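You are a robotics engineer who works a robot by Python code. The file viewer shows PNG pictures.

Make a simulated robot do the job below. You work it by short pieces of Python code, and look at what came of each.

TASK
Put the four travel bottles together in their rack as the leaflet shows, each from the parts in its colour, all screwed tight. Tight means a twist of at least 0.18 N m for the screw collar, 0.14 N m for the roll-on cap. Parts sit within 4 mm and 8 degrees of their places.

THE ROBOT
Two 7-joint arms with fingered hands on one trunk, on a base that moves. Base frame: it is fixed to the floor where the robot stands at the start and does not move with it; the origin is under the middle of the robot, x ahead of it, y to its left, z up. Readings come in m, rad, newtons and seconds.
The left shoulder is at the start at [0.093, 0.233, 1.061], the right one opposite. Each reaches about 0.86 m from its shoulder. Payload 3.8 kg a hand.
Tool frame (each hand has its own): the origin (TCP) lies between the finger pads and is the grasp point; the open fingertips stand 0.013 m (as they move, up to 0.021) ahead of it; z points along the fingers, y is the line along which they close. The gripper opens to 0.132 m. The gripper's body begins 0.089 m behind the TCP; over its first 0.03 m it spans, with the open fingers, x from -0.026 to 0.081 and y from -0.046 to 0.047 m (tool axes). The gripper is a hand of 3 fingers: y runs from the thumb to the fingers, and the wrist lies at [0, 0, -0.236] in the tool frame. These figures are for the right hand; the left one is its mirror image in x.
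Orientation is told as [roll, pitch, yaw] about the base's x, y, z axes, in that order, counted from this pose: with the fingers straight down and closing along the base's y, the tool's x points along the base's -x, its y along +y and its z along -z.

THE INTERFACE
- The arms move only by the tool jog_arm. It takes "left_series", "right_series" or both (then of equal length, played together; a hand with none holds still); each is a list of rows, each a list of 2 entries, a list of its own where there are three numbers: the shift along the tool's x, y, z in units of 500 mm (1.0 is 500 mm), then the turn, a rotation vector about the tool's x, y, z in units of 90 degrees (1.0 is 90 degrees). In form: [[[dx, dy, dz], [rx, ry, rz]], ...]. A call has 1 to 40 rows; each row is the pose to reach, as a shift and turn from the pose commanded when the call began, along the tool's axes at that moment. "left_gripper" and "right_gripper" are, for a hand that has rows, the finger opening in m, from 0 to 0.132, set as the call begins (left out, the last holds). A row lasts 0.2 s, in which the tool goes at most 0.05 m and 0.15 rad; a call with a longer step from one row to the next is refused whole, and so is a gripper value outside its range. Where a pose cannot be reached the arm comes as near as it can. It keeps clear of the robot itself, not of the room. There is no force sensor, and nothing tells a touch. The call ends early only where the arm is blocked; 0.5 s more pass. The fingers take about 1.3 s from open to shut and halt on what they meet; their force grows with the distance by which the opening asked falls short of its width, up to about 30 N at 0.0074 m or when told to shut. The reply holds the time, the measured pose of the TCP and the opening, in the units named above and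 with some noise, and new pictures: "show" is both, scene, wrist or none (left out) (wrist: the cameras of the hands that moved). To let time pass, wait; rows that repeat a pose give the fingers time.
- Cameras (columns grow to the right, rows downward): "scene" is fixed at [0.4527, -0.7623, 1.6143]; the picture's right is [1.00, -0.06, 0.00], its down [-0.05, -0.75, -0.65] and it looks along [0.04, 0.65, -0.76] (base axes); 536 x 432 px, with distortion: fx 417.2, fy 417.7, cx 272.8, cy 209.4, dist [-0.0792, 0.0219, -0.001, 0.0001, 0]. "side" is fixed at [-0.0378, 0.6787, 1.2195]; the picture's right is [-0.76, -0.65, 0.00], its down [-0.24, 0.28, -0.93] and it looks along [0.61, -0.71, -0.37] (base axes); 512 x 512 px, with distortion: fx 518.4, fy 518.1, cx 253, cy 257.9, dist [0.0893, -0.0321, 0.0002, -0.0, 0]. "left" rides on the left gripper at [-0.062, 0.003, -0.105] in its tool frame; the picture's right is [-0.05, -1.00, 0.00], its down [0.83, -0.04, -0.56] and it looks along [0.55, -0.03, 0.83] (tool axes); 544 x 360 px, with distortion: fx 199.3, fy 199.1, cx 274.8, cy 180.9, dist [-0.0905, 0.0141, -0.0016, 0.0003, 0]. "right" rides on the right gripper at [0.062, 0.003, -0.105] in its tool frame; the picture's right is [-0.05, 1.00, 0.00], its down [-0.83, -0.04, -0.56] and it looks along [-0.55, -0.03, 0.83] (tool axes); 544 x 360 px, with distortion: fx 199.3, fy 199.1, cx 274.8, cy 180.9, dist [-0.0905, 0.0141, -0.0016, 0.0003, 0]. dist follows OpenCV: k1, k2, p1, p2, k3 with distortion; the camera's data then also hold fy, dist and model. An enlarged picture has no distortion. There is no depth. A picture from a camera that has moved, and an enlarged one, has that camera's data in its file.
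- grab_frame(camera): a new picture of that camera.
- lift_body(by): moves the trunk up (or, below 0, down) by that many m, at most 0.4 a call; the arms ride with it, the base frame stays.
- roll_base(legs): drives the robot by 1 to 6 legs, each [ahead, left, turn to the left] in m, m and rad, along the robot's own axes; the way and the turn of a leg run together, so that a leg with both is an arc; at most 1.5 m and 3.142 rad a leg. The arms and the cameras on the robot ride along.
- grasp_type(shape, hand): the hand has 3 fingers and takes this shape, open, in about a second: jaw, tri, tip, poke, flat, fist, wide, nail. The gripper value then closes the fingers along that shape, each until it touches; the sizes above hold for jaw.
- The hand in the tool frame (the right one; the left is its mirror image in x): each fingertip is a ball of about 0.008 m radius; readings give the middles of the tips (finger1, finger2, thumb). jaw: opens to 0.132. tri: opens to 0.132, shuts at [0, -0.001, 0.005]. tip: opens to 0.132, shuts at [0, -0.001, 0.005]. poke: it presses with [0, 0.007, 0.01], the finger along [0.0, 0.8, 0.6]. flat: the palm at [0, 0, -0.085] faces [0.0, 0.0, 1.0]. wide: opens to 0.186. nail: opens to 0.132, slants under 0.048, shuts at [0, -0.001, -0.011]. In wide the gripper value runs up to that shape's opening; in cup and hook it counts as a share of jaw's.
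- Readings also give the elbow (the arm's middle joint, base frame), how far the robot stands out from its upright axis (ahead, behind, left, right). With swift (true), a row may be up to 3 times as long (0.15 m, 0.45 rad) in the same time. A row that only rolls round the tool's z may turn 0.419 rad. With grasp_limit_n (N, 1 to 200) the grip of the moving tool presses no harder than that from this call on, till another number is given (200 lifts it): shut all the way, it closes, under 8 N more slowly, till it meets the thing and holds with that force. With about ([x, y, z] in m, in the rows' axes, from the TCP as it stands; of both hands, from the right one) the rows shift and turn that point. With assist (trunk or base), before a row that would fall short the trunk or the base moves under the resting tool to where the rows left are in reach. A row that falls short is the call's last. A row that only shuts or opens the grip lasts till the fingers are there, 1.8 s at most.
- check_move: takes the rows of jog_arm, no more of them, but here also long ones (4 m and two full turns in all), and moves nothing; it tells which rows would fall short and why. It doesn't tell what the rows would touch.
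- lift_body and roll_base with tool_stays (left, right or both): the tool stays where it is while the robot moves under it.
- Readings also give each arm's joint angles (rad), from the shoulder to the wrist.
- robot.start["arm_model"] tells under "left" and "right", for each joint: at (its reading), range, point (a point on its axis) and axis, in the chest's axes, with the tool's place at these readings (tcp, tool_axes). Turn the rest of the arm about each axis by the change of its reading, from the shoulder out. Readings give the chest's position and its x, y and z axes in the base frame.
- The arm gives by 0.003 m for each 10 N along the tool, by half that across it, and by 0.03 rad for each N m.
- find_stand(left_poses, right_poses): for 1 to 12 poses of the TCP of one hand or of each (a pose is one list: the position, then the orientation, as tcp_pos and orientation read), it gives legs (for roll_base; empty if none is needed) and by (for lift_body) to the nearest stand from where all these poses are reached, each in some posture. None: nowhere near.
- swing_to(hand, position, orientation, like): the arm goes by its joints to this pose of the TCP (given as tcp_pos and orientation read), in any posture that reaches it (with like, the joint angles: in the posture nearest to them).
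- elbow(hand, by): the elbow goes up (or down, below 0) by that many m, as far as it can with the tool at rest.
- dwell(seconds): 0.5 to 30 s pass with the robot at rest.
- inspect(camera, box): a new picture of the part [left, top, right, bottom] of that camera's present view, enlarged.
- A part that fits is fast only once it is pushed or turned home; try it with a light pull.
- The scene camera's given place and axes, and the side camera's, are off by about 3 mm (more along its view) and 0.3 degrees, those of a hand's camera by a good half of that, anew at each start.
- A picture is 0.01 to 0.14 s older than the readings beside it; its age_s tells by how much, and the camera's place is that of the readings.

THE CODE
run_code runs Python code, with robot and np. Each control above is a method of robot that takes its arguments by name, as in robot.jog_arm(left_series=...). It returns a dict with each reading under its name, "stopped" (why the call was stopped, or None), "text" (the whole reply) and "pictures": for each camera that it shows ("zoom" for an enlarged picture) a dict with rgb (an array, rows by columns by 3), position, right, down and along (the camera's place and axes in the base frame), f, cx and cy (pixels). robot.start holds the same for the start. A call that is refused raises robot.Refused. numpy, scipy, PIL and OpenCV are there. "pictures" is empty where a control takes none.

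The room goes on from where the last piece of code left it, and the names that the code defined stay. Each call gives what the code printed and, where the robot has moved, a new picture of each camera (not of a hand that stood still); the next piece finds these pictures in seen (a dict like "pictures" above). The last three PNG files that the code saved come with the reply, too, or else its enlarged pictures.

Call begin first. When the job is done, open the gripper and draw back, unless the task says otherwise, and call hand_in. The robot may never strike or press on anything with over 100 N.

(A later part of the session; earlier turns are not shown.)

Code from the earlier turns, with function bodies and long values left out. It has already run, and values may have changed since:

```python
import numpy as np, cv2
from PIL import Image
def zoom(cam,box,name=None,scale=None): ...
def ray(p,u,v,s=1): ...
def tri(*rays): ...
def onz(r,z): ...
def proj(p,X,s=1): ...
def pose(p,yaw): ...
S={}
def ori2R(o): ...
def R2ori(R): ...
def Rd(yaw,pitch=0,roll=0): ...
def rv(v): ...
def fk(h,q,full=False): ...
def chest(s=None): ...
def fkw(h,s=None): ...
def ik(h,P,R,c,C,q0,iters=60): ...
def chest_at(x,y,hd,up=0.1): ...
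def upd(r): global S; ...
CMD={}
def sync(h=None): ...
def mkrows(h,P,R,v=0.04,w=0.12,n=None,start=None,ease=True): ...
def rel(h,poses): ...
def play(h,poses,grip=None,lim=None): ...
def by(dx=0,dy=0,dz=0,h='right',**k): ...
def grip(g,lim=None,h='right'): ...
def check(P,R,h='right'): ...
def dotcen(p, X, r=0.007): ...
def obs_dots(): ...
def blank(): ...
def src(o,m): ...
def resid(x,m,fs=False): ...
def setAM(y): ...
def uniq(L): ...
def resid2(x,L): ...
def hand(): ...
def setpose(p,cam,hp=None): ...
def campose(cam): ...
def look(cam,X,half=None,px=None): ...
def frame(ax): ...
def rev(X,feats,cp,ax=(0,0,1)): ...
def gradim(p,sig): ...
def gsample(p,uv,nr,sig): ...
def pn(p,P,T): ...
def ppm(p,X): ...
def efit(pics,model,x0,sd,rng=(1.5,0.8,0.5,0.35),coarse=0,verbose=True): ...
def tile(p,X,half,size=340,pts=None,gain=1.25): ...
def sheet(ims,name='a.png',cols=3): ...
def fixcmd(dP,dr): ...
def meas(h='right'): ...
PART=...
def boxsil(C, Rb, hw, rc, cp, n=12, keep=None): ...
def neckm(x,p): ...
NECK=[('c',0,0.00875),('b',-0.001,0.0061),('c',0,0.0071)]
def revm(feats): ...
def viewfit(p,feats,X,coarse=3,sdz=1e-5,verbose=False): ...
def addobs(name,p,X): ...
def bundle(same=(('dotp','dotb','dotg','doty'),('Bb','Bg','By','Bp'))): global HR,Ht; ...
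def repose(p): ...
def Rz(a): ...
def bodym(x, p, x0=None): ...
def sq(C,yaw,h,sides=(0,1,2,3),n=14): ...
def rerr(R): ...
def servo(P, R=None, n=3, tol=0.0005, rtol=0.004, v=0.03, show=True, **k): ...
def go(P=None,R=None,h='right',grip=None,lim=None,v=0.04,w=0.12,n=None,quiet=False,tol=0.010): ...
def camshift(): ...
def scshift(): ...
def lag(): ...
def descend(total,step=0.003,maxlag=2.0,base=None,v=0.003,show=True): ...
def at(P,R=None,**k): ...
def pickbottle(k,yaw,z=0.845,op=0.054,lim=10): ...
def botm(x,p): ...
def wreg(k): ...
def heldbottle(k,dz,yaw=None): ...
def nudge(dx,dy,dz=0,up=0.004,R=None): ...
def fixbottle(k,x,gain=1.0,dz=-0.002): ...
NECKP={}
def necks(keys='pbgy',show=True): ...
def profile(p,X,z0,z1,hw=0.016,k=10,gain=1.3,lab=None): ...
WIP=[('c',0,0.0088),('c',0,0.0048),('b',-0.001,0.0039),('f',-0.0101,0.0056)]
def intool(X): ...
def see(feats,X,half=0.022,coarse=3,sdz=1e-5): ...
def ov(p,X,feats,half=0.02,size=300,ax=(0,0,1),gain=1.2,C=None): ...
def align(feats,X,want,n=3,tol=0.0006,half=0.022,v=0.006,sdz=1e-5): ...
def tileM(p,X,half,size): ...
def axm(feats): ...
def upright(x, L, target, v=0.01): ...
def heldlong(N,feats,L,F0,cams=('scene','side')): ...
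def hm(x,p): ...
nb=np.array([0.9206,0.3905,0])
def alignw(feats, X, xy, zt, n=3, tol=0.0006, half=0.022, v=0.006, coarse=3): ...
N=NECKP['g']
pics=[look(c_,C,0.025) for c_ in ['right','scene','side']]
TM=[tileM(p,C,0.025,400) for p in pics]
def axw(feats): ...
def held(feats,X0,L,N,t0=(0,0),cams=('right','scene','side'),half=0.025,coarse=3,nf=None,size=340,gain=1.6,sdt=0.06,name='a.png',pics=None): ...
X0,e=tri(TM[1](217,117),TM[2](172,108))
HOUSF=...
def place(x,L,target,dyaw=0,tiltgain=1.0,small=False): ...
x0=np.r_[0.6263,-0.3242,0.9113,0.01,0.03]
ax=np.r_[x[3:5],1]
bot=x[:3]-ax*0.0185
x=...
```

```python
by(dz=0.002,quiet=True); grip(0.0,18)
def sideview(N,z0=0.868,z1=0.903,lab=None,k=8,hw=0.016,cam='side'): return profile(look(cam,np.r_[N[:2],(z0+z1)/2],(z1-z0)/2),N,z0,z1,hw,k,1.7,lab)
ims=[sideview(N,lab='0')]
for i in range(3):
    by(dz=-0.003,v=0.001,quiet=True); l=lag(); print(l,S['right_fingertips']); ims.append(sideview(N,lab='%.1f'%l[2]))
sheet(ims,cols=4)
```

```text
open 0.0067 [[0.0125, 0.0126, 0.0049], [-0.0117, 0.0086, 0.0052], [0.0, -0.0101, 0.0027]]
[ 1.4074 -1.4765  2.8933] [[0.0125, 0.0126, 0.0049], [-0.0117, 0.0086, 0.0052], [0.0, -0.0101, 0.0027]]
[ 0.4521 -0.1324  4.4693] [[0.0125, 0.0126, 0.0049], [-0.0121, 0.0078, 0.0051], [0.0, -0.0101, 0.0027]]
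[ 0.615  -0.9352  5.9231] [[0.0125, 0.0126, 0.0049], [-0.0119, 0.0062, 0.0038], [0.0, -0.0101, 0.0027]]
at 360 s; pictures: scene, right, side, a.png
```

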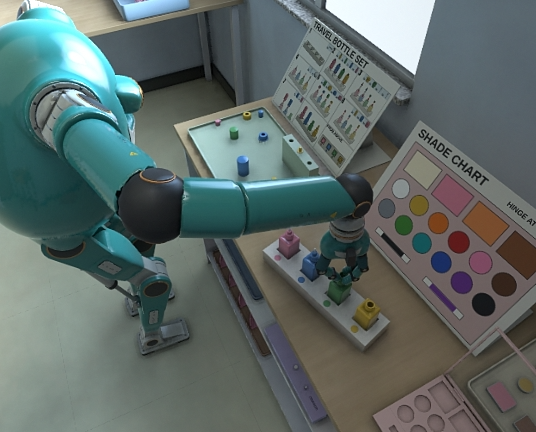

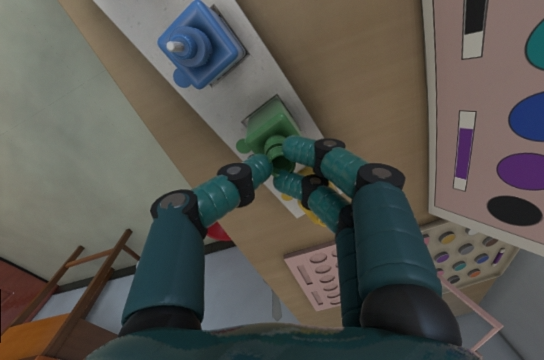

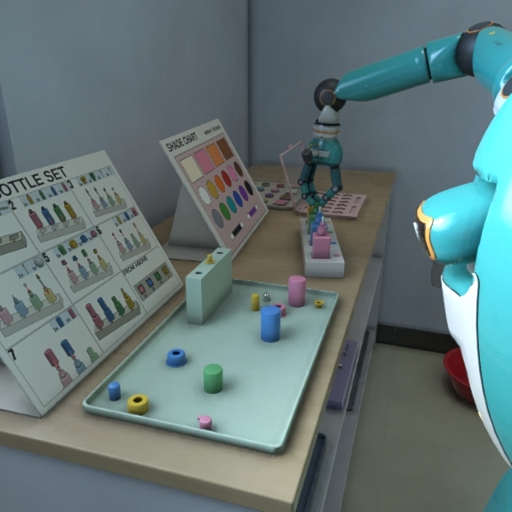

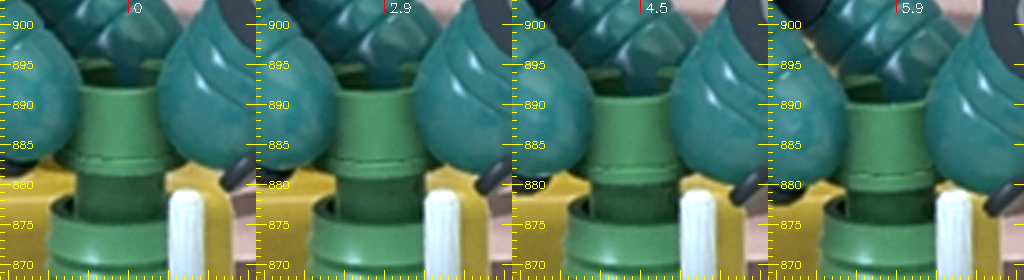

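```python
by(dz=0.005,v=0.002,quiet=True); grip(0.03); by(dz=0.04,v=0.006,quiet=True)
ims=[sideview(N),tile(look('scene',N),N+[0,0,0.005],0.02,280,gain=1.7)]
ims=[cv2.resize(i,(280,280)) for i in ims]
by(dz=0.03,quiet=True)
upd(robot.grasp_type(shape='poke',hand='right')); print(S['right_fingertips'],S['right_opening'])
go(R=Rd(-52),quiet=True)
C=hand()[0]+[0,0,0.03]
ims.append(tile(look('side',C,0.07),C,0.07,280)); ims.append(tile(look('right',hand()[0],0.06),hand()[0],0.06,280)); sheet(ims,cols=4)
```

```text
open 0.0305 [[0.0125, 0.0246, 0.005], [-0.0121, 0.0231, 0.0055], [-0.0011, -0.0242, 0.0048]]
[[0.0114, 0.0139, -0.0175], [-0.0129, 0.0136, -0.0183], [-0.0001, 0.0257, -0.0123]] 0.0
at 368 s; pictures: scene, right, side, a.png
```

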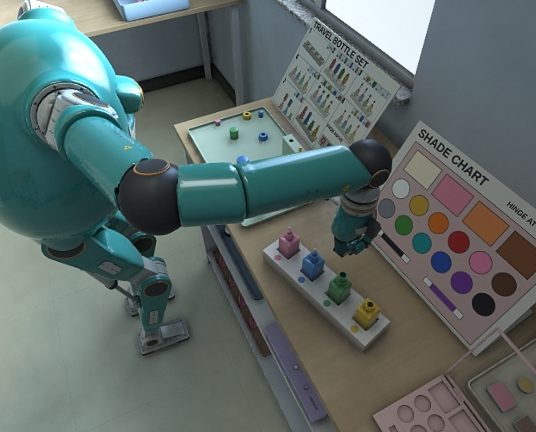

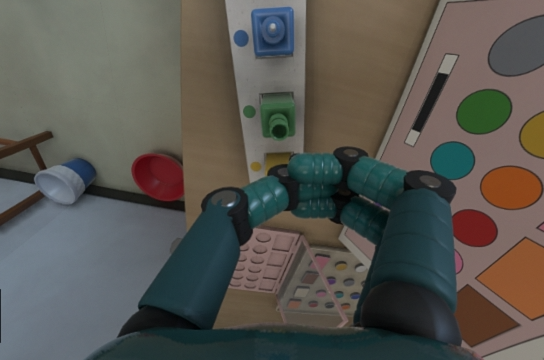

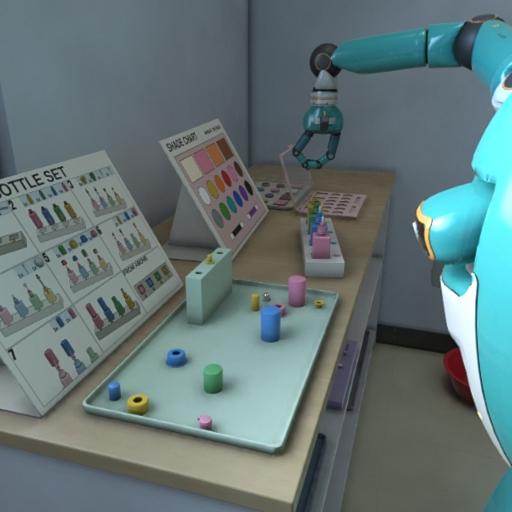

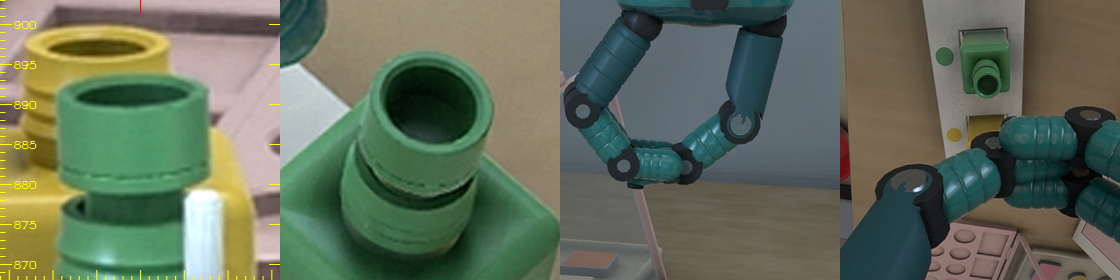

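```python
ims=[]
grip(0.132,200); ims.append(tile(look('side',C,0.07),C,0.07,280))
upd(robot.grasp_type(shape='jaw',hand='right')); upd(robot.grasp_type(shape='poke',hand='right')); print(S['right_fingertips']); ims.append(tile(look('side',C,0.07),C,0.07,280))
upd(robot.grasp_type(shape='jaw',hand='right')); grip(0.0); ims.append(tile(look('side',C,0.07),C,0.07,280))
grip(0.10); ims.append(tile(look('side',C,0.08),C,0.08,280)); sheet(ims,cols=4)
```

```text
open 0.0 [[0.0122, 0.016, -0.0196], [-0.0119, 0.0147, -0.0204], [0.0003, 0.0268, -0.0157]]
[[0.0117, 0.0156, -0.0176], [-0.0117, 0.0166, -0.0182], [0.0004, 0.0278, -0.014]]
open 0.0 [[0.0122, 0.0023, 0.0046], [-0.0124, 0.0025, 0.0036], [-0.0002, -0.006, 0.0022]]
open 0.0977 [[0.0118, 0.0581, 0.0049], [-0.0118, 0.0576, 0.0051], [-0.0002, -0.0585, 0.0041]]
at 379 s; pictures: scene, right, side, a.png
```

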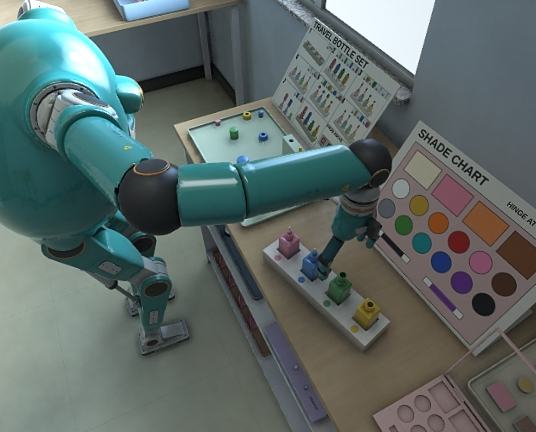

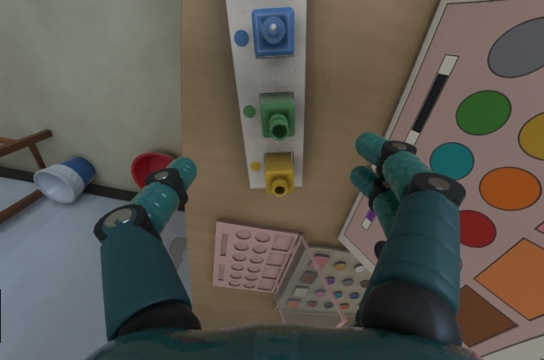

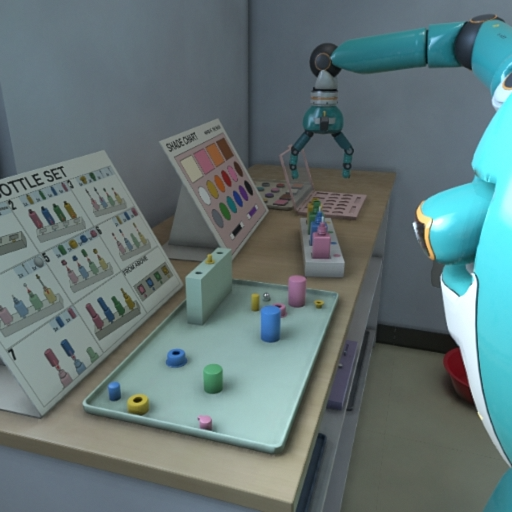

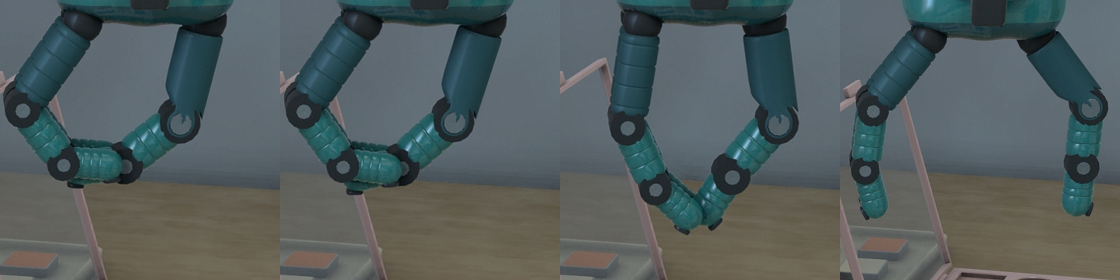

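```python
HTOP=[('c',0,0.0081),('c',0,0.0064),('s',-0.002,-0.009,0.0086)]
grip(0.03); X=N+[0,0,0.0143]
at([N[0],N[1],0.94],Rd(38)); p,X=alignw(HTOP,X,[0,0.003],0.912,n=2)
grip(0.0); b0=lag(); print(b0)
ims=[sideview(N,lab='0')]
for i in range(7):
    by(dz=-0.003,v=0.001,quiet=True); l=lag(); print(hand()[0][2].round(4),l,S['right_fingertips']); ims.append(sideview(N,lab='%.1f'%l[2]))
    if l[2]>7.5: break
sheet(ims,cols=4)
```

```text
open 0.029 [[0.012, 0.0207, 0.0051], [-0.0118, 0.0211, 0.0051], [-0.0002, -0.023, 0.0028]]
fit [ 621.59 -327.46  891.55] inl [0.63]
  in tool [ 0.2  0.2 48.6]
   e [  1.6  -2.2 -28.9]
fit [ 621.16 -328.96  891.55] inl [0.61]
  in tool [ 1.6  4.2 19.1]
   e [-2.  -0.   0.9]
fit [ 621.34 -328.88  891.55] inl [0.62]
  in tool [ 0.4  1.8 20.3]
   e [ 0.4 -1.2 -0.3]
open 0.0 [[0.0123, 0.0032, 0.0039], [-0.0122, 0.0017, 0.0038], [-0.0002, -0.0018, 0.0021]]
[ 1.0966  0.039  -0.8018]
0.909 [ 0.2072 -1.7894 -0.1154] [[0.0114, 0.0014, 0.0025], [-0.0118, -0.0004, 0.0034], [-0.0001, 0.0015, 0.0011]]
0.906 [-0.0569 -1.0334 -1.0816] [[0.0114, 0.0014, 0.0025], [-0.0118, -0.0004, 0.0034], [-0.0001, 0.0015, 0.0011]]
0.9041 [ 0.8179 -1.5268 -0.0644] [[0.0114, 0.0014, 0.0025], [-0.0118, -0.0004, 0.0034], [-0.0001, 0.0015, 0.0011]]
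0.9033 [0.6447 0.6543 2.144 ] [[0.0118, 0.0014, 0.0014], [-0.0123, -0.0006, 0.0024], [0.0002, 0.0009, -0.0001]]
0.902 [1.1178 0.9282 4.2829] [[0.0116, -0.0006, 0.002], [-0.0117, -0.0022, 0.0014], [0.0002, 0.0009, -0.0001]]
0.9 [ 0.2116 -0.3643  5.3433] [[0.012, -0.0004, 0.001], [-0.0126, -0.0024, 0.0008], [0.0004, 0.0014, -0.0005]]
0.8998 [ 0.5621 -0.0523  8.0379] [[0.0119, -0.0025, 0.0013], [-0.0126, -0.0024, 0.0008], [0.0004, 0.0014, -0.0005]]
at 399 s; pictures: scene, right, side, a.png
```

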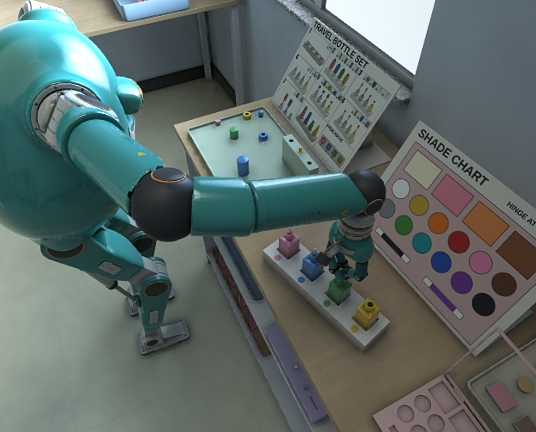

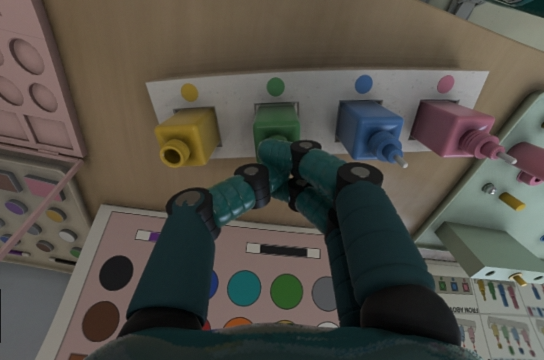

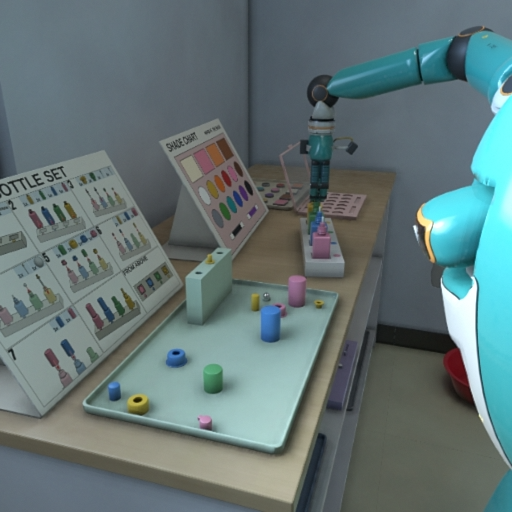

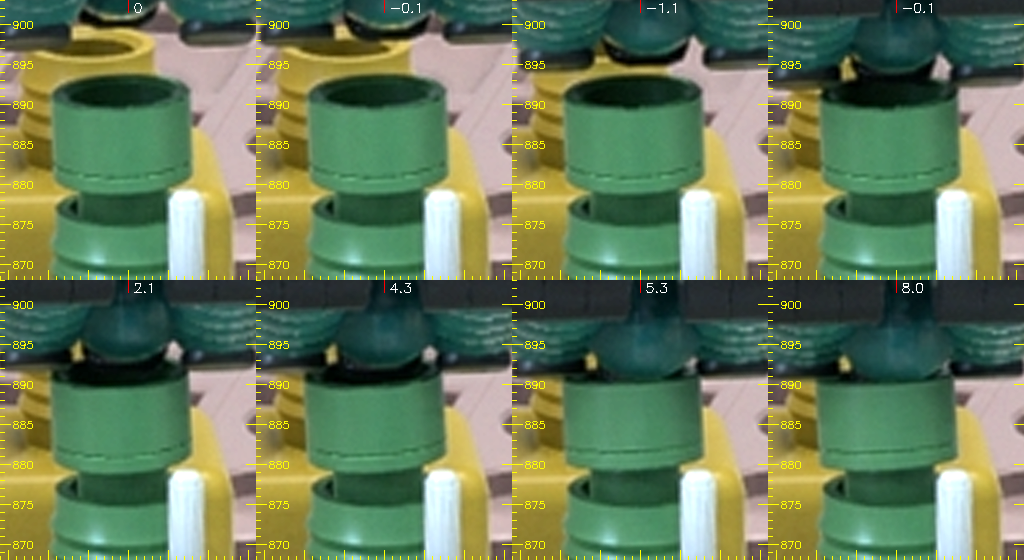

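```python
ims=[]
for i in range(4):
    by(dz=-0.002,v=0.001,quiet=True,tol=0.02); upd(robot.dwell(seconds=0.5)); l=lag(); print(hand()[0][2].round(4),l,S['right_fingertips']); ims.append(sideview(N,lab='%.1f'%l[2]))
    if l[2]>13: break
sheet(ims,cols=4)
Image.fromarray(tile(look('scene',N),N+[0,0,0.01],0.025,300,gain=1.7)).save('b.png')
```

```text
0.9 [0.7097 0.4584 9.7278] [[0.0119, -0.0025, 0.0013], [-0.0126, -0.0024, 0.0008], [0.0004, 0.0014, -0.0005]]
0.8979 [ 0.4453  0.3383 10.4676] [[0.0119, -0.0025, 0.0013], [-0.0126, -0.0024, 0.0008], [0.0004, 0.0014, -0.0005]]
0.8983 [ 0.8317  0.0658 12.7628] [[0.0118, -0.0026, 0.0001], [-0.0115, -0.004, 0.0017], [0.0004, 0.0014, -0.0005]]
0.8944 [ 2.1087 -1.3361 11.1503] [[0.0122, -0.003, 0.0002], [-0.0126, -0.0052, 0.0], [0.0003, 0.0014, 0.0008]]
at 406 s; pictures: scene, right, side, a.png, b.png
```

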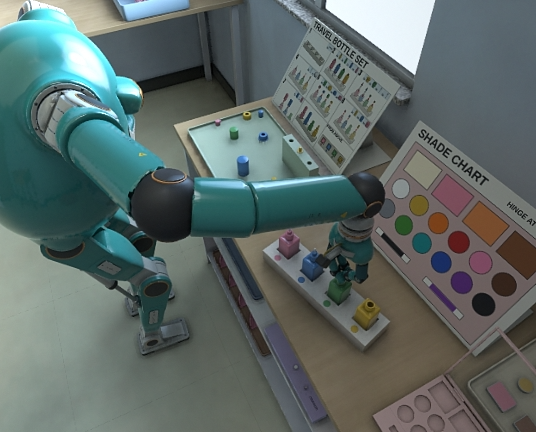

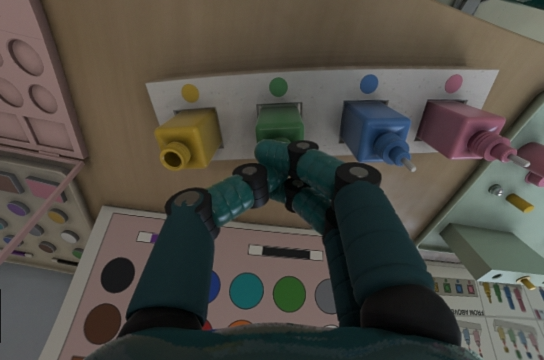

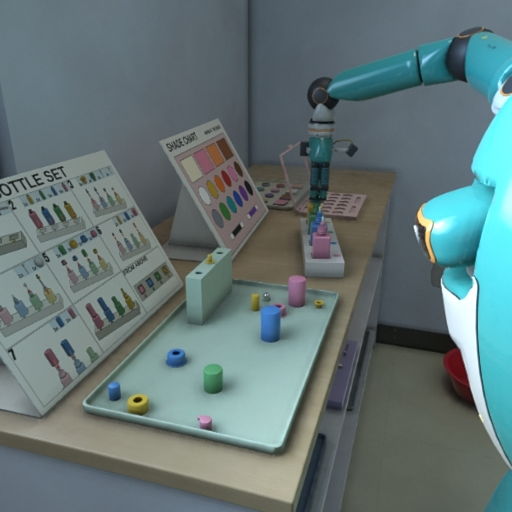

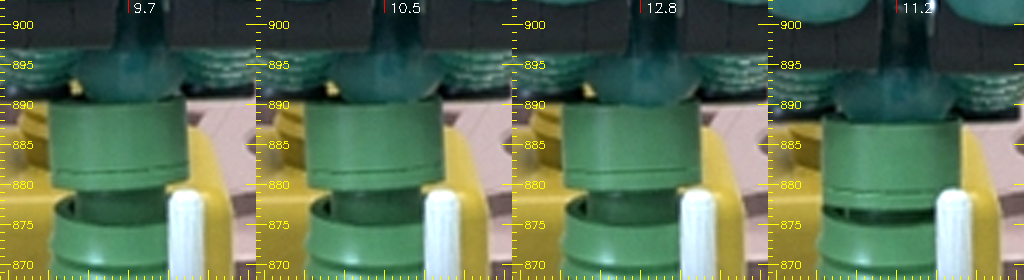

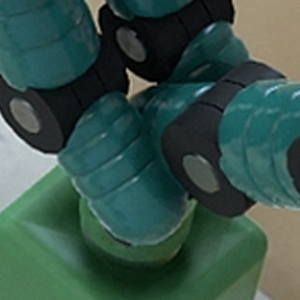

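```python
ims=[]
for i in range(3):
    by(dz=-0.002,v=0.001,quiet=True,tol=0.02); upd(robot.dwell(seconds=0.5)); l=lag(); print(hand()[0][2].round(4),l,S['right_fingertips']); ims.append(sideview(N,lab='%.1f'%l[2]))
    if l[2]>14.5: break
by(dz=0.018,v=0.003,quiet=True,tol=0.02); by(dz=0.03,v=0.01,quiet=True); ims.append(sideview(N,lab='free'))
sheet(ims,cols=4)
```

```text
0.8942 [ 1.3366 -1.0985 11.9599] [[0.0122, -0.003, 0.0002], [-0.012, -0.0061, -0.0001], [-0.0005, 0.0027, -0.0003]]
0.8939 [ 1.6472 -0.5396 14.0865] [[0.0122, -0.003, 0.0002], [-0.0124, -0.0056, 0.0], [-0.0005, 0.0027, -0.0003]]
0.8925 [ 1.1732 -0.3215 15.1671] [[0.0122, -0.003, 0.0002], [-0.0124, -0.0056, 0.0], [-0.0005, 0.0027, -0.0003]]
at 416 s; pictures: scene, right, side, a.png
```

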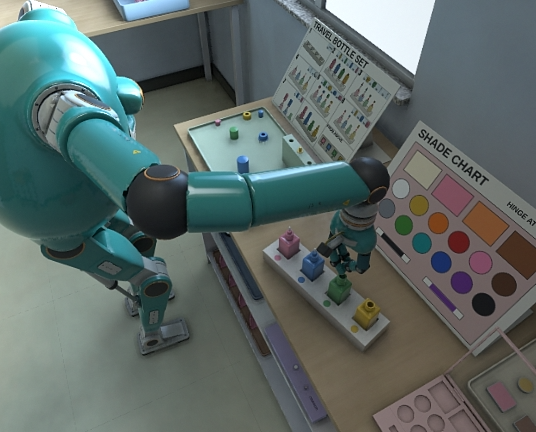

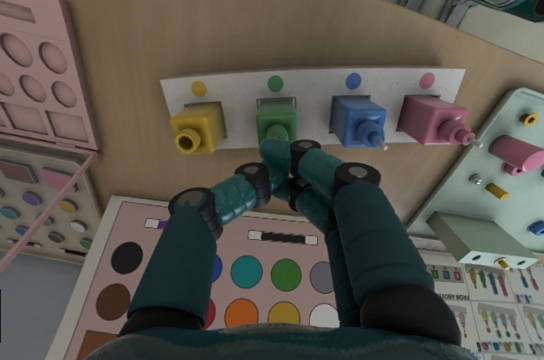

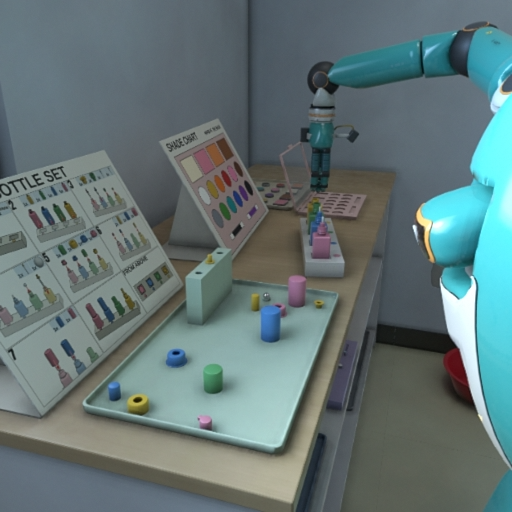

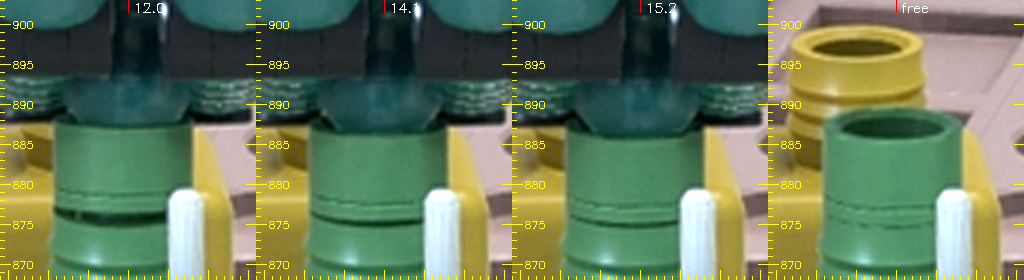

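```python
def Rg(yaw,t=-2): return Rd(yaw)@rv([np.radians(t),0,0])
by(dz=0.04,quiet=True)
X=np.r_[PART['wiper'][:2],0.7936]
at([X[0],X[1],0.95],Rg(23),grip=0.028); at([X[0],X[1],0.86],v=0.02)
p,X=alignw(WIP,X,[0,0.003],0.812,n=1,v=0.01)
p,X=alignw(WIP,X,[0,0.003],0.799,n=2)
x=efit([p],revm(WIP),X,[.003,.003,.003],coarse=1.2); print(intool(x))
ps=look('side',X)
sheet([ov(p,X,WIP,0.03,400),ov(ps,X,WIP,0.03,400)])
```

```text
fit [424.25 -51.79 793.6 ] inl [0.86]
  in tool [ 2.7 -2.  67.4]
   e [ -1.6  -3.6 -49.2]
fit [423.32 -51.8  793.6 ] inl [0.8]
  in tool [-0.4  4.2 17.4]
   e [-0.4  1.8  0.8]
fit [423.32 -51.79 793.6 ] inl [0.85]
  in tool [-0.4  4.2 17.4]
   e [ -0.4   1.8 -12.2]
fit [423.97 -52.25 793.6 ] inl [0.82]
  in tool [1.2 2.1 5.6]
   e [-0.8 -1.2 -0.6]
fit [423.42 -52.59 793.6 ] inl [0.83]
  in tool [0.1 2.5 4.6]
   e [ 0.  -0.4  0.8]
fit [424.55 -52.01 791.57] inl [0.86]
[-0.0011  0.0025  0.0067]
at 429 s; pictures: scene, right, side, a.png
```

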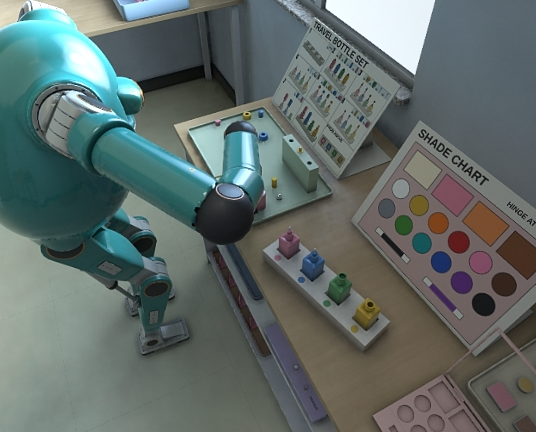

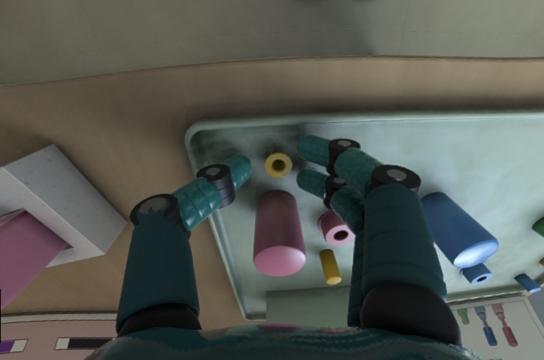

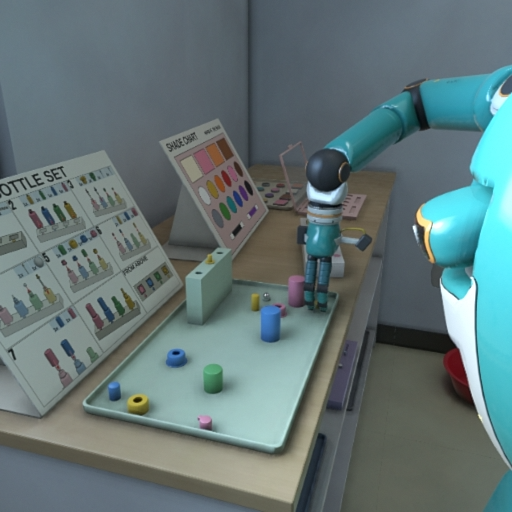

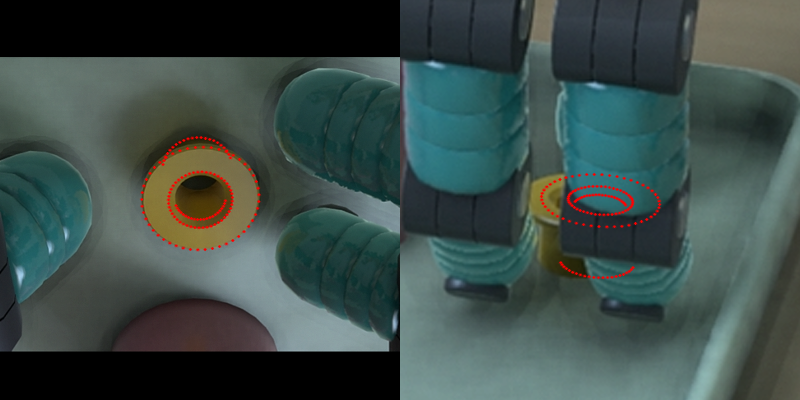

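```python
nudge(0.0007*nb[0],0.0007*nb[1],-0.0018,up=0.002)
p=look('right',X,0.022); x=efit([p],revm(WIP),X,[.003,.003,.003],coarse=1.2); print(intool(x),S['right_fingertips'])
grip(0.0,4)
ims=[tile(look('right',X,0.025),X,0.025,300)]
by(dz=0.012,v=0.003,quiet=True); C=X+[0,0,0.012]; print(S['right_fingertips'])
ims+=[tile(look('right',C,0.025),C,0.025,300),tile(look('side',C),C,0.025,300)]; sheet(ims)
```

```text
fit [424.85 -51.81 791.96] inl [0.89]
[-0.0005  0.0035  0.006 ] [[0.0116, 0.0218, 0.0051], [-0.0118, 0.022, 0.0041], [0.0003, -0.0229, 0.0043]]
open 0.0113 [[0.0121, 0.0121, 0.0057], [-0.0121, 0.0098, 0.005], [-0.0005, -0.0146, 0.0026]]
[[0.0121, 0.0121, 0.0057], [-0.0117, 0.0088, 0.0052], [-0.0005, -0.0146, 0.0026]]
at 434 s; pictures: scene, right, side, a.png
```

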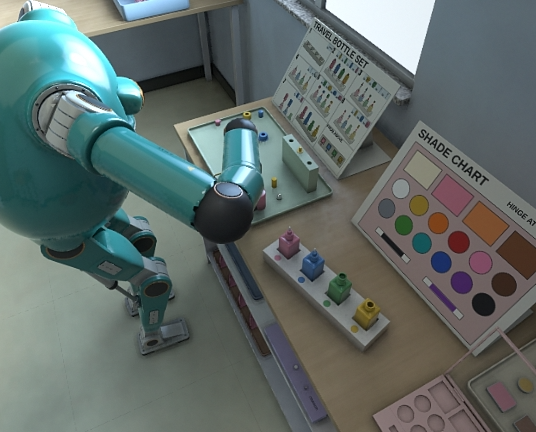

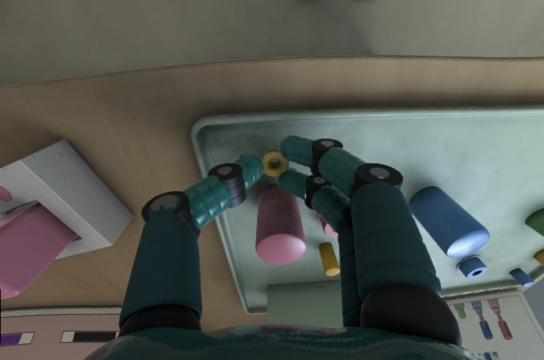

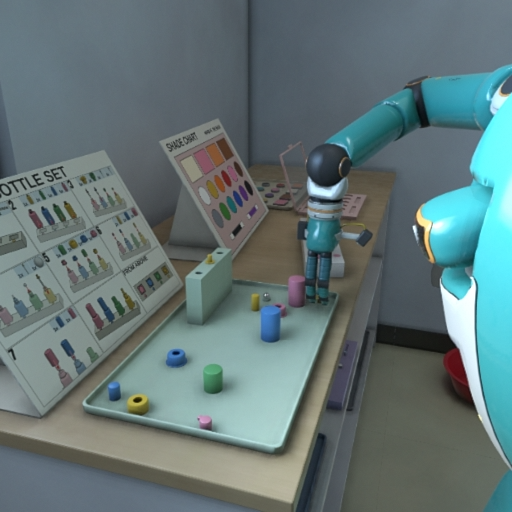

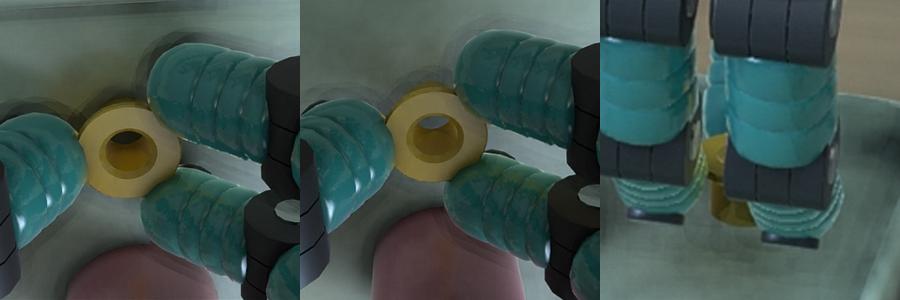

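```python
by(dz=0.14,v=0.02,quiet=True)
N=NECKP['y']
at([N[0],N[1],0.95],Rg(-85),v=0.025); at([N[0],N[1],0.902],v=0.008)
WIPF=[('c',0,0.0088),('c',0,0.0048),('b',-0.001,0.0039),('s',-0.004,-0.009,0.0056),('f',-0.0101,0.0054)]
P,R=hand(); X0=P+R@np.array([0,0.001,0.005])
x=held(WIPF,X0,0.0101,N,size=400,sdt=0.1)
```

```text
fit [ 671.48 -387.78  897.46   19.96   78.97   -1.34   -2.82   -4.16] inl [0.37, 0.65, 0.59]
  bottom-target [ 2.4  0.6 10.1] top-target [ 2.6  1.3 20.2] tilt [1.1 4.5] intool [2.5 2.  5.5]
at 442 s; pictures: scene, right, side, a.png
```

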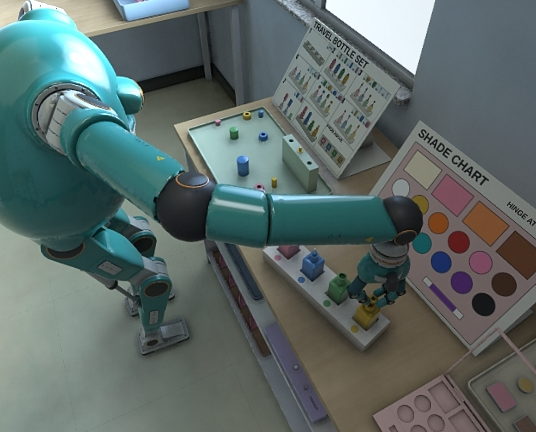

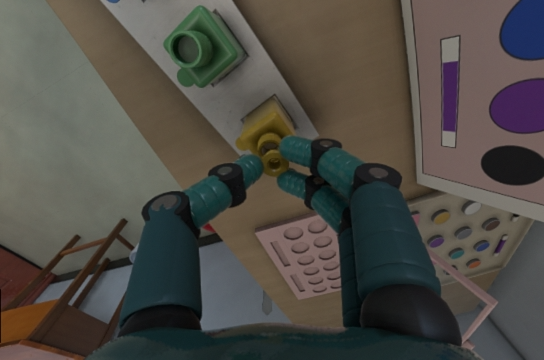

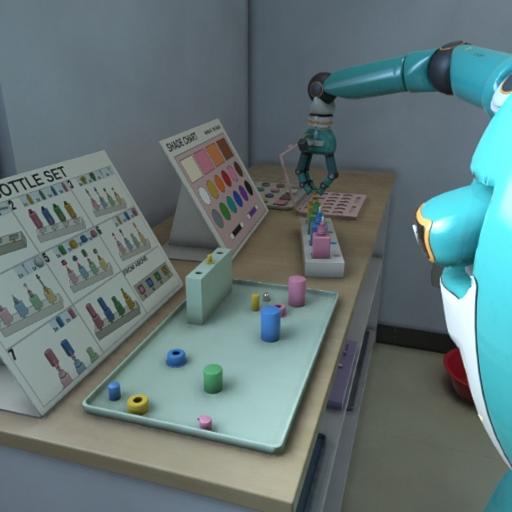

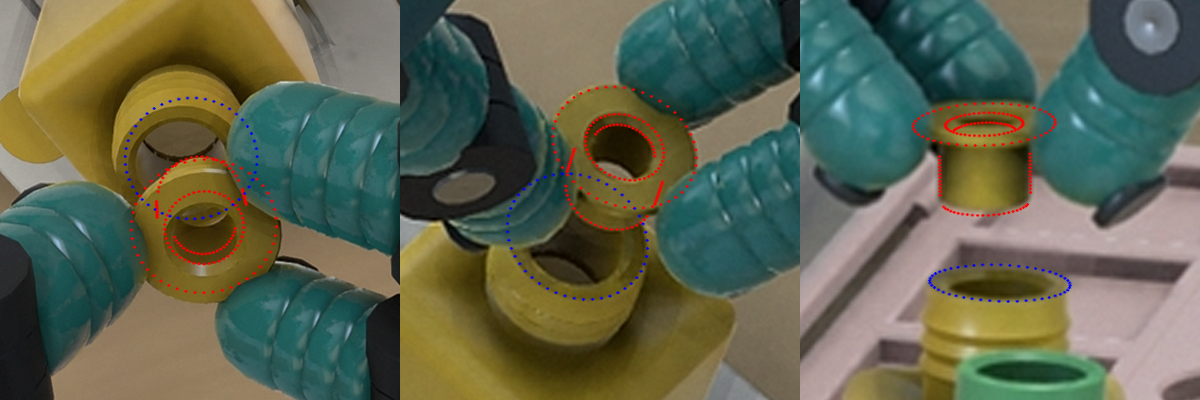

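```python
def held(feats,X0,L,N,t0=(0,0),half=0.025,coarse=3,nf=None,size=340,gain=1.6,sdt=0.06,name='a.png',wf=None,cams=('scene','side')):
    C=(np.array(X0)+N)/2 if np.linalg.norm(X0-N)<0.035 else X0-[0,0,L/2]
    pics=[look(c_,C,half) for c_ in cams]; m1=axm(feats); wf=wf or feats
    x=efit(pics,m1,np.r_[X0,t0],[.003,.003,.003,sdt,sdt],coarse=coarse,rng=(2,1.5,1.0,0.6,0.4))
    pw=look('right',C,half); xw=efit([pw],axm(wf),x,[.003,.003,.001,sdt,sdt],coarse=4,rng=(1.2,1.0,0.6,0.4))
    m=lambda x,p: axw(wf if p['cam']=='right' else feats)(x,p); pics=[pw]+pics
    x=efit(pics,m,np.r_[x[:3],(x[3:5]+xw[3:5])/2,xw[:3]-x[:3]],[.002,.002,.002,sdt,sdt,.002,.002,.002],rng=(0.8,0.6,0.4))
    ax=np.r_[x[3:5],1];ax/=np.linalg.norm(ax)
    print('  bottom-target',((x[:3]-ax*L-N)*1000).round(1),'top-target',((x[:3]-N)*1000).round(1),'tilt',np.degrees(x[3:5]).round(1),'intool',(intool(x[:3]+x[5:8])*1000).round(1))
    sheet([tile(p,C,half,size,[(m(x,p)[0],(255,0,0)),(rev(N+(x[5:8] if p['cam']=='right' else 0),nf or NECK[:1],p['position'])[0],(0,0,255))],gain) for p in pics],name); return x
x=held(WIPF,x[:3],0.0101,N,t0=x[3:5],sdt=0.1)
place(x,0.0101,N+[0,0,0.003],tiltgain=0.9)
x=held(WIPF,N+[0,0,0.0131],0.0101,N,size=400)
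```

```text
fit [ 671.3  -388.13  897.99    7.96   51.11] inl [0.69, 0.65]
fit [ 669.98 -388.67  899.63   59.02  -24.2 ] inl [0.7]
fit [ 671.28 -388.26  898.13   13.56    9.86   -1.3    -0.63    1.03] inl [0.62, 0.62, 0.73]
  bottom-target [ 2.2  0.8 10.7] top-target [ 2.4  0.9 20.8] tilt [0.8 0.6] intool [1.5 0.4 3.8]
fit [ 668.32 -388.58  889.85  -20.76   36.02] inl [0.62, 0.59]
fit [ 666.63 -389.13  891.04   20.23  -50.43] inl [0.68]
fit [ 668.48 -388.72  889.7    28.64  -27.15   -1.88   -0.09    1.76] inl [0.7, 0.59, 0.53]
  bottom-target [-0.7  0.7  2.3] top-target [-0.4  0.4 12.4] tilt [ 1.6 -1.6] intool [2.1 0.5 2.7]
at 444 s; pictures: scene, right, side, a.png
```

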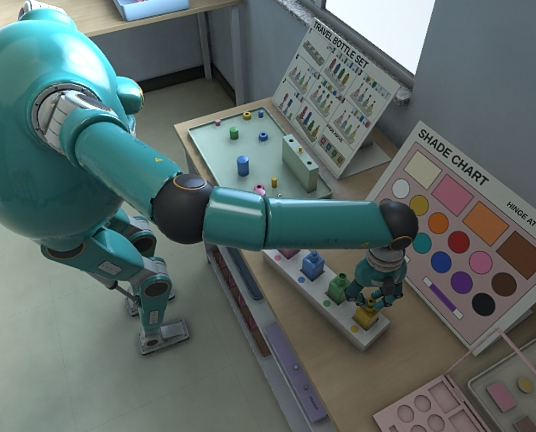

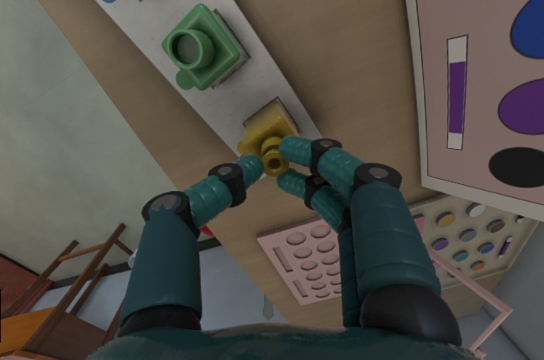

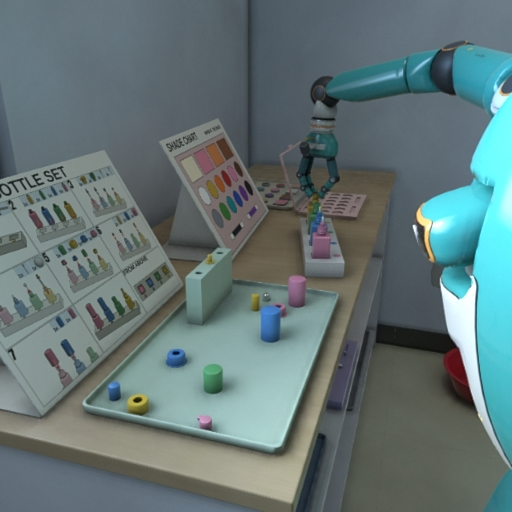

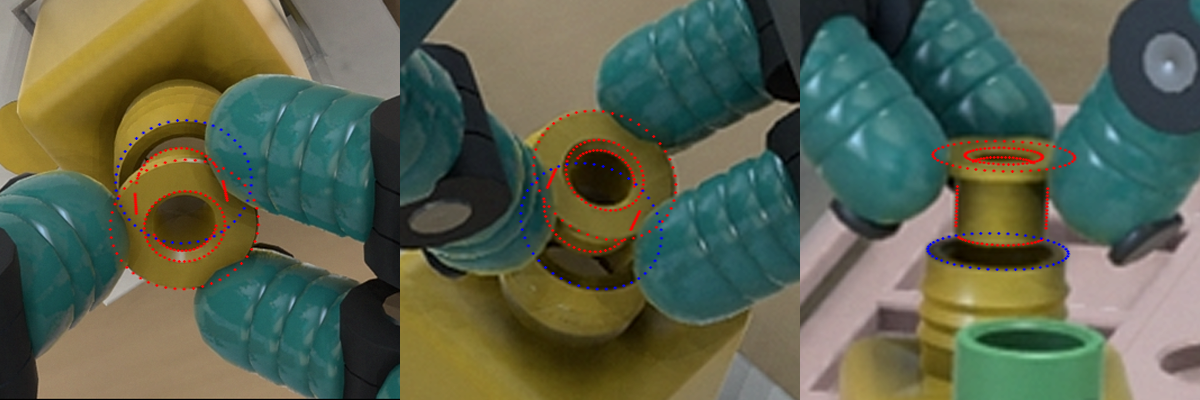

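```python
nudge(0.0006,-0.0005,0,up=0.003); ims=[sideview(N,z1=0.897,lab='0')]; b0=lag()
for i in range(3):
    by(dz=-0.002,v=0.001,quiet=True); l=lag()-b0; print(l,S['right_fingertips']); ims.append(sideview(N,z1=0.897,lab='%.1f'%l[2]))
sheet(ims,cols=4)
C=N+[0,0,0.005]; sheet([tile(look(c_,C,0.02),C,0.02,300,gain=1.7) for c_ in ['right','scene']],'b.png')
```

```text
[-0.2956  0.8538 -0.8725] [[0.0121, 0.011, 0.004], [-0.0117, 0.0088, 0.0052], [-0.0003, -0.0153, 0.0041]]
[-0.1141  1.2723 -0.7689] [[0.0121, 0.011, 0.004], [-0.0117, 0.0088, 0.0052], [-0.0003, -0.0153, 0.0041]]
[ 0.164   0.9834 -0.0669] [[0.0121, 0.011, 0.004], [-0.0117, 0.0088, 0.0052], [-0.0003, -0.0153, 0.0041]]
at 449 s; pictures: scene, right, side, a.png, b.png
```

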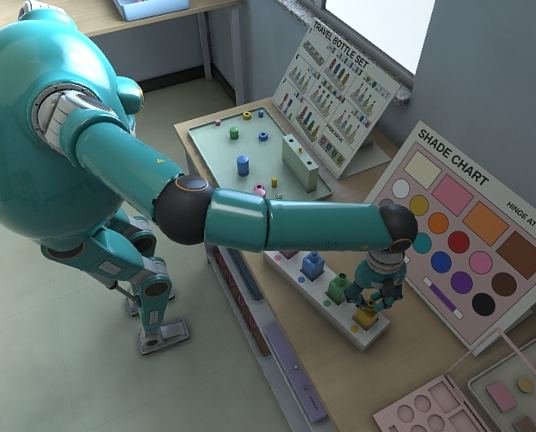

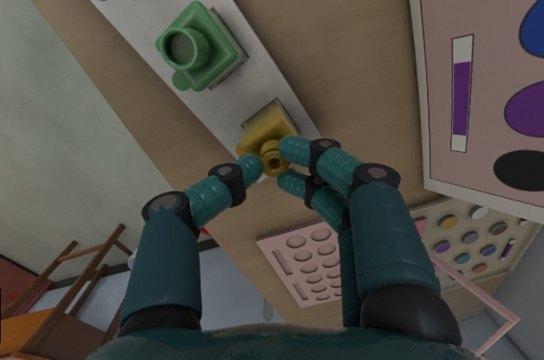

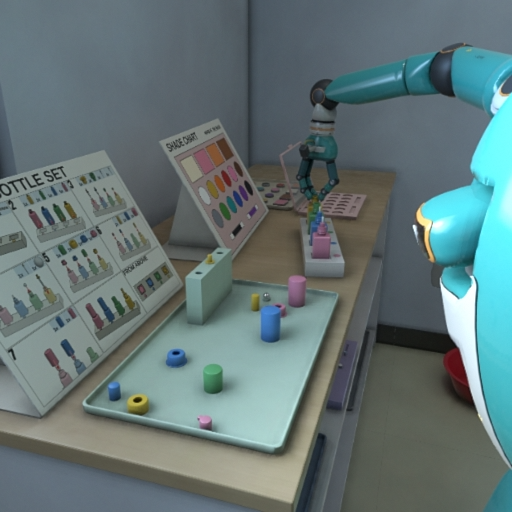

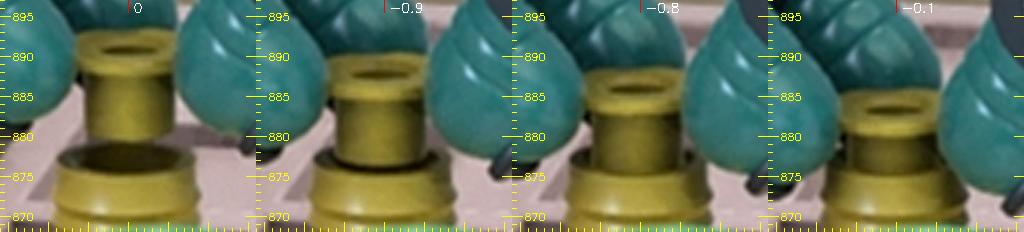

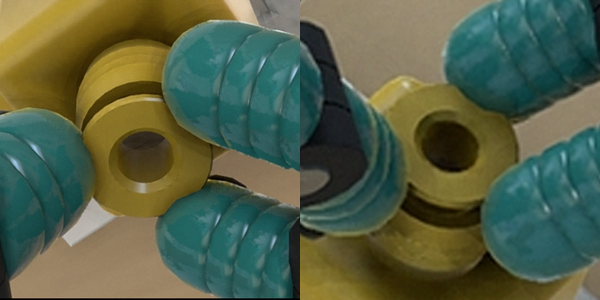

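```python
by(dz=-0.0015,v=0.001,quiet=True); print(lag()-b0); ims=[sideview(N,z1=0.897,lab='in')]
grip(0.03); by(dz=0.03,v=0.006,quiet=True); ims.append(sideview(N,z1=0.897,lab='free'))
WT=[('c',0,0.0088),('c',0,0.0048),('b',-0.001,0.0039)]
pics=[look(c_,N) for c_ in ['scene','side']]
Xs=[viewfit(p,WT,N+[0,0,0.005],2.4) for p in pics]; X,e=tri(*[(p['position'],(x-p['position'])/np.linalg.norm(x-p['position'])) for p,x in zip(pics,Xs)]); print((X-N)*1000,e)
at([N[0],N[1],0.925],Rd(38)); p,X=alignw(WT,X,[0,0.0],0.903,n=2)
grip(0.0,200); b0=lag(); print(b0)
def press(N,n,maxlag,step=0.003,z0=0.868,z1=0.897,k=8):
    for i in range(n):
        by(dz=-step,v=0.001,quiet=True,tol=0.025); l=lag(); print(hand()[0][2].round(4),l.round(1),S['right_fingertips'])
        if l[2]>1.2: ims.append(sideview(N,z0,z1,lab='%.1f'%l[2],k=k))
        if l[2]>maxlag: break
press(N,8,9)
sheet(ims,cols=4)
```

```text
[-0.2017  0.7394  0.1398]
open 0.0308 [[0.0114, 0.0229, 0.0048], [-0.0122, 0.0237, 0.0047], [0.0007, -0.0236, 0.0038]]
[ 0.0641 -0.4145  4.0375] [0.0012, 0.0012]
fit [ 666.89 -391.68  881.34] inl [0.85]
  in tool [ 2.5  0.9 43.9]
   e [ -2.6  -1.  -22.9]
fit [ 666.2  -389.22  881.34] inl [0.84]
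  in tool [-0.   0.7 22.1]
   e [-0.4  0.5 -0.2]
fit [ 666.   -388.79  881.34] inl [0.85]
  in tool [-0.3 -0.2 21.7]
   e [ 0.3 -0.   0.3]
open 0.0002 [[0.0117, 0.0025, 0.0047], [-0.0117, 0.0022, 0.0047], [-0.0003, -0.0036, 0.0023]]
[ 0.3903 -0.284  -0.1241]
0.9009 [-0.1 -0.6  1.1] [[0.0117, -0.0013, 0.0031], [-0.012, 0.0011, 0.0035], [-0.0003, 0.0007, 0.0011]]
0.897 [0.4 0.1 0.5] [[0.0117, -0.0013, 0.0031], [-0.012, 0.0011, 0.0035], [-0.0003, 0.0007, 0.0011]]
0.8939 [ 0.4 -0.6 -0.3] [[0.0117, -0.0013, 0.0031], [-0.012, 0.0011, 0.0035], [-0.0003, 0.0007, 0.0011]]
0.8916 [0.4 0.4 0.7] [[0.0117, -0.0013, 0.0031], [-0.012, 0.0011, 0.0035], [-0.0003, 0.0007, 0.0011]]
0.8913 [ 0.3 -0.3  3.4] [[0.0117, -0.0013, 0.0031], [-0.0115, -0.0011, 0.0018], [-0.0003, 0.0007, 0.0011]]
0.8898 [-0.  -0.9  5.5] [[0.0117, -0.0013, 0.0031], [-0.0115, -0.0011, 0.0018], [0.0, 0.0004, 0.0]]
0.8897 [ 0.3 -0.7  8.4] [[0.0117, -0.0013, 0.0031], [-0.0115, -0.0011, 0.0018], [0.0, 0.0004, 0.0]]
0.8904 [ 0.2 -0.8 11.5] [[0.0117, -0.0013, 0.0031], [-0.0115, -0.0011, 0.0018], [-0.0002, 0.0018, 0.0002]]
at 474 s; pictures: scene, right, side, a.png
```

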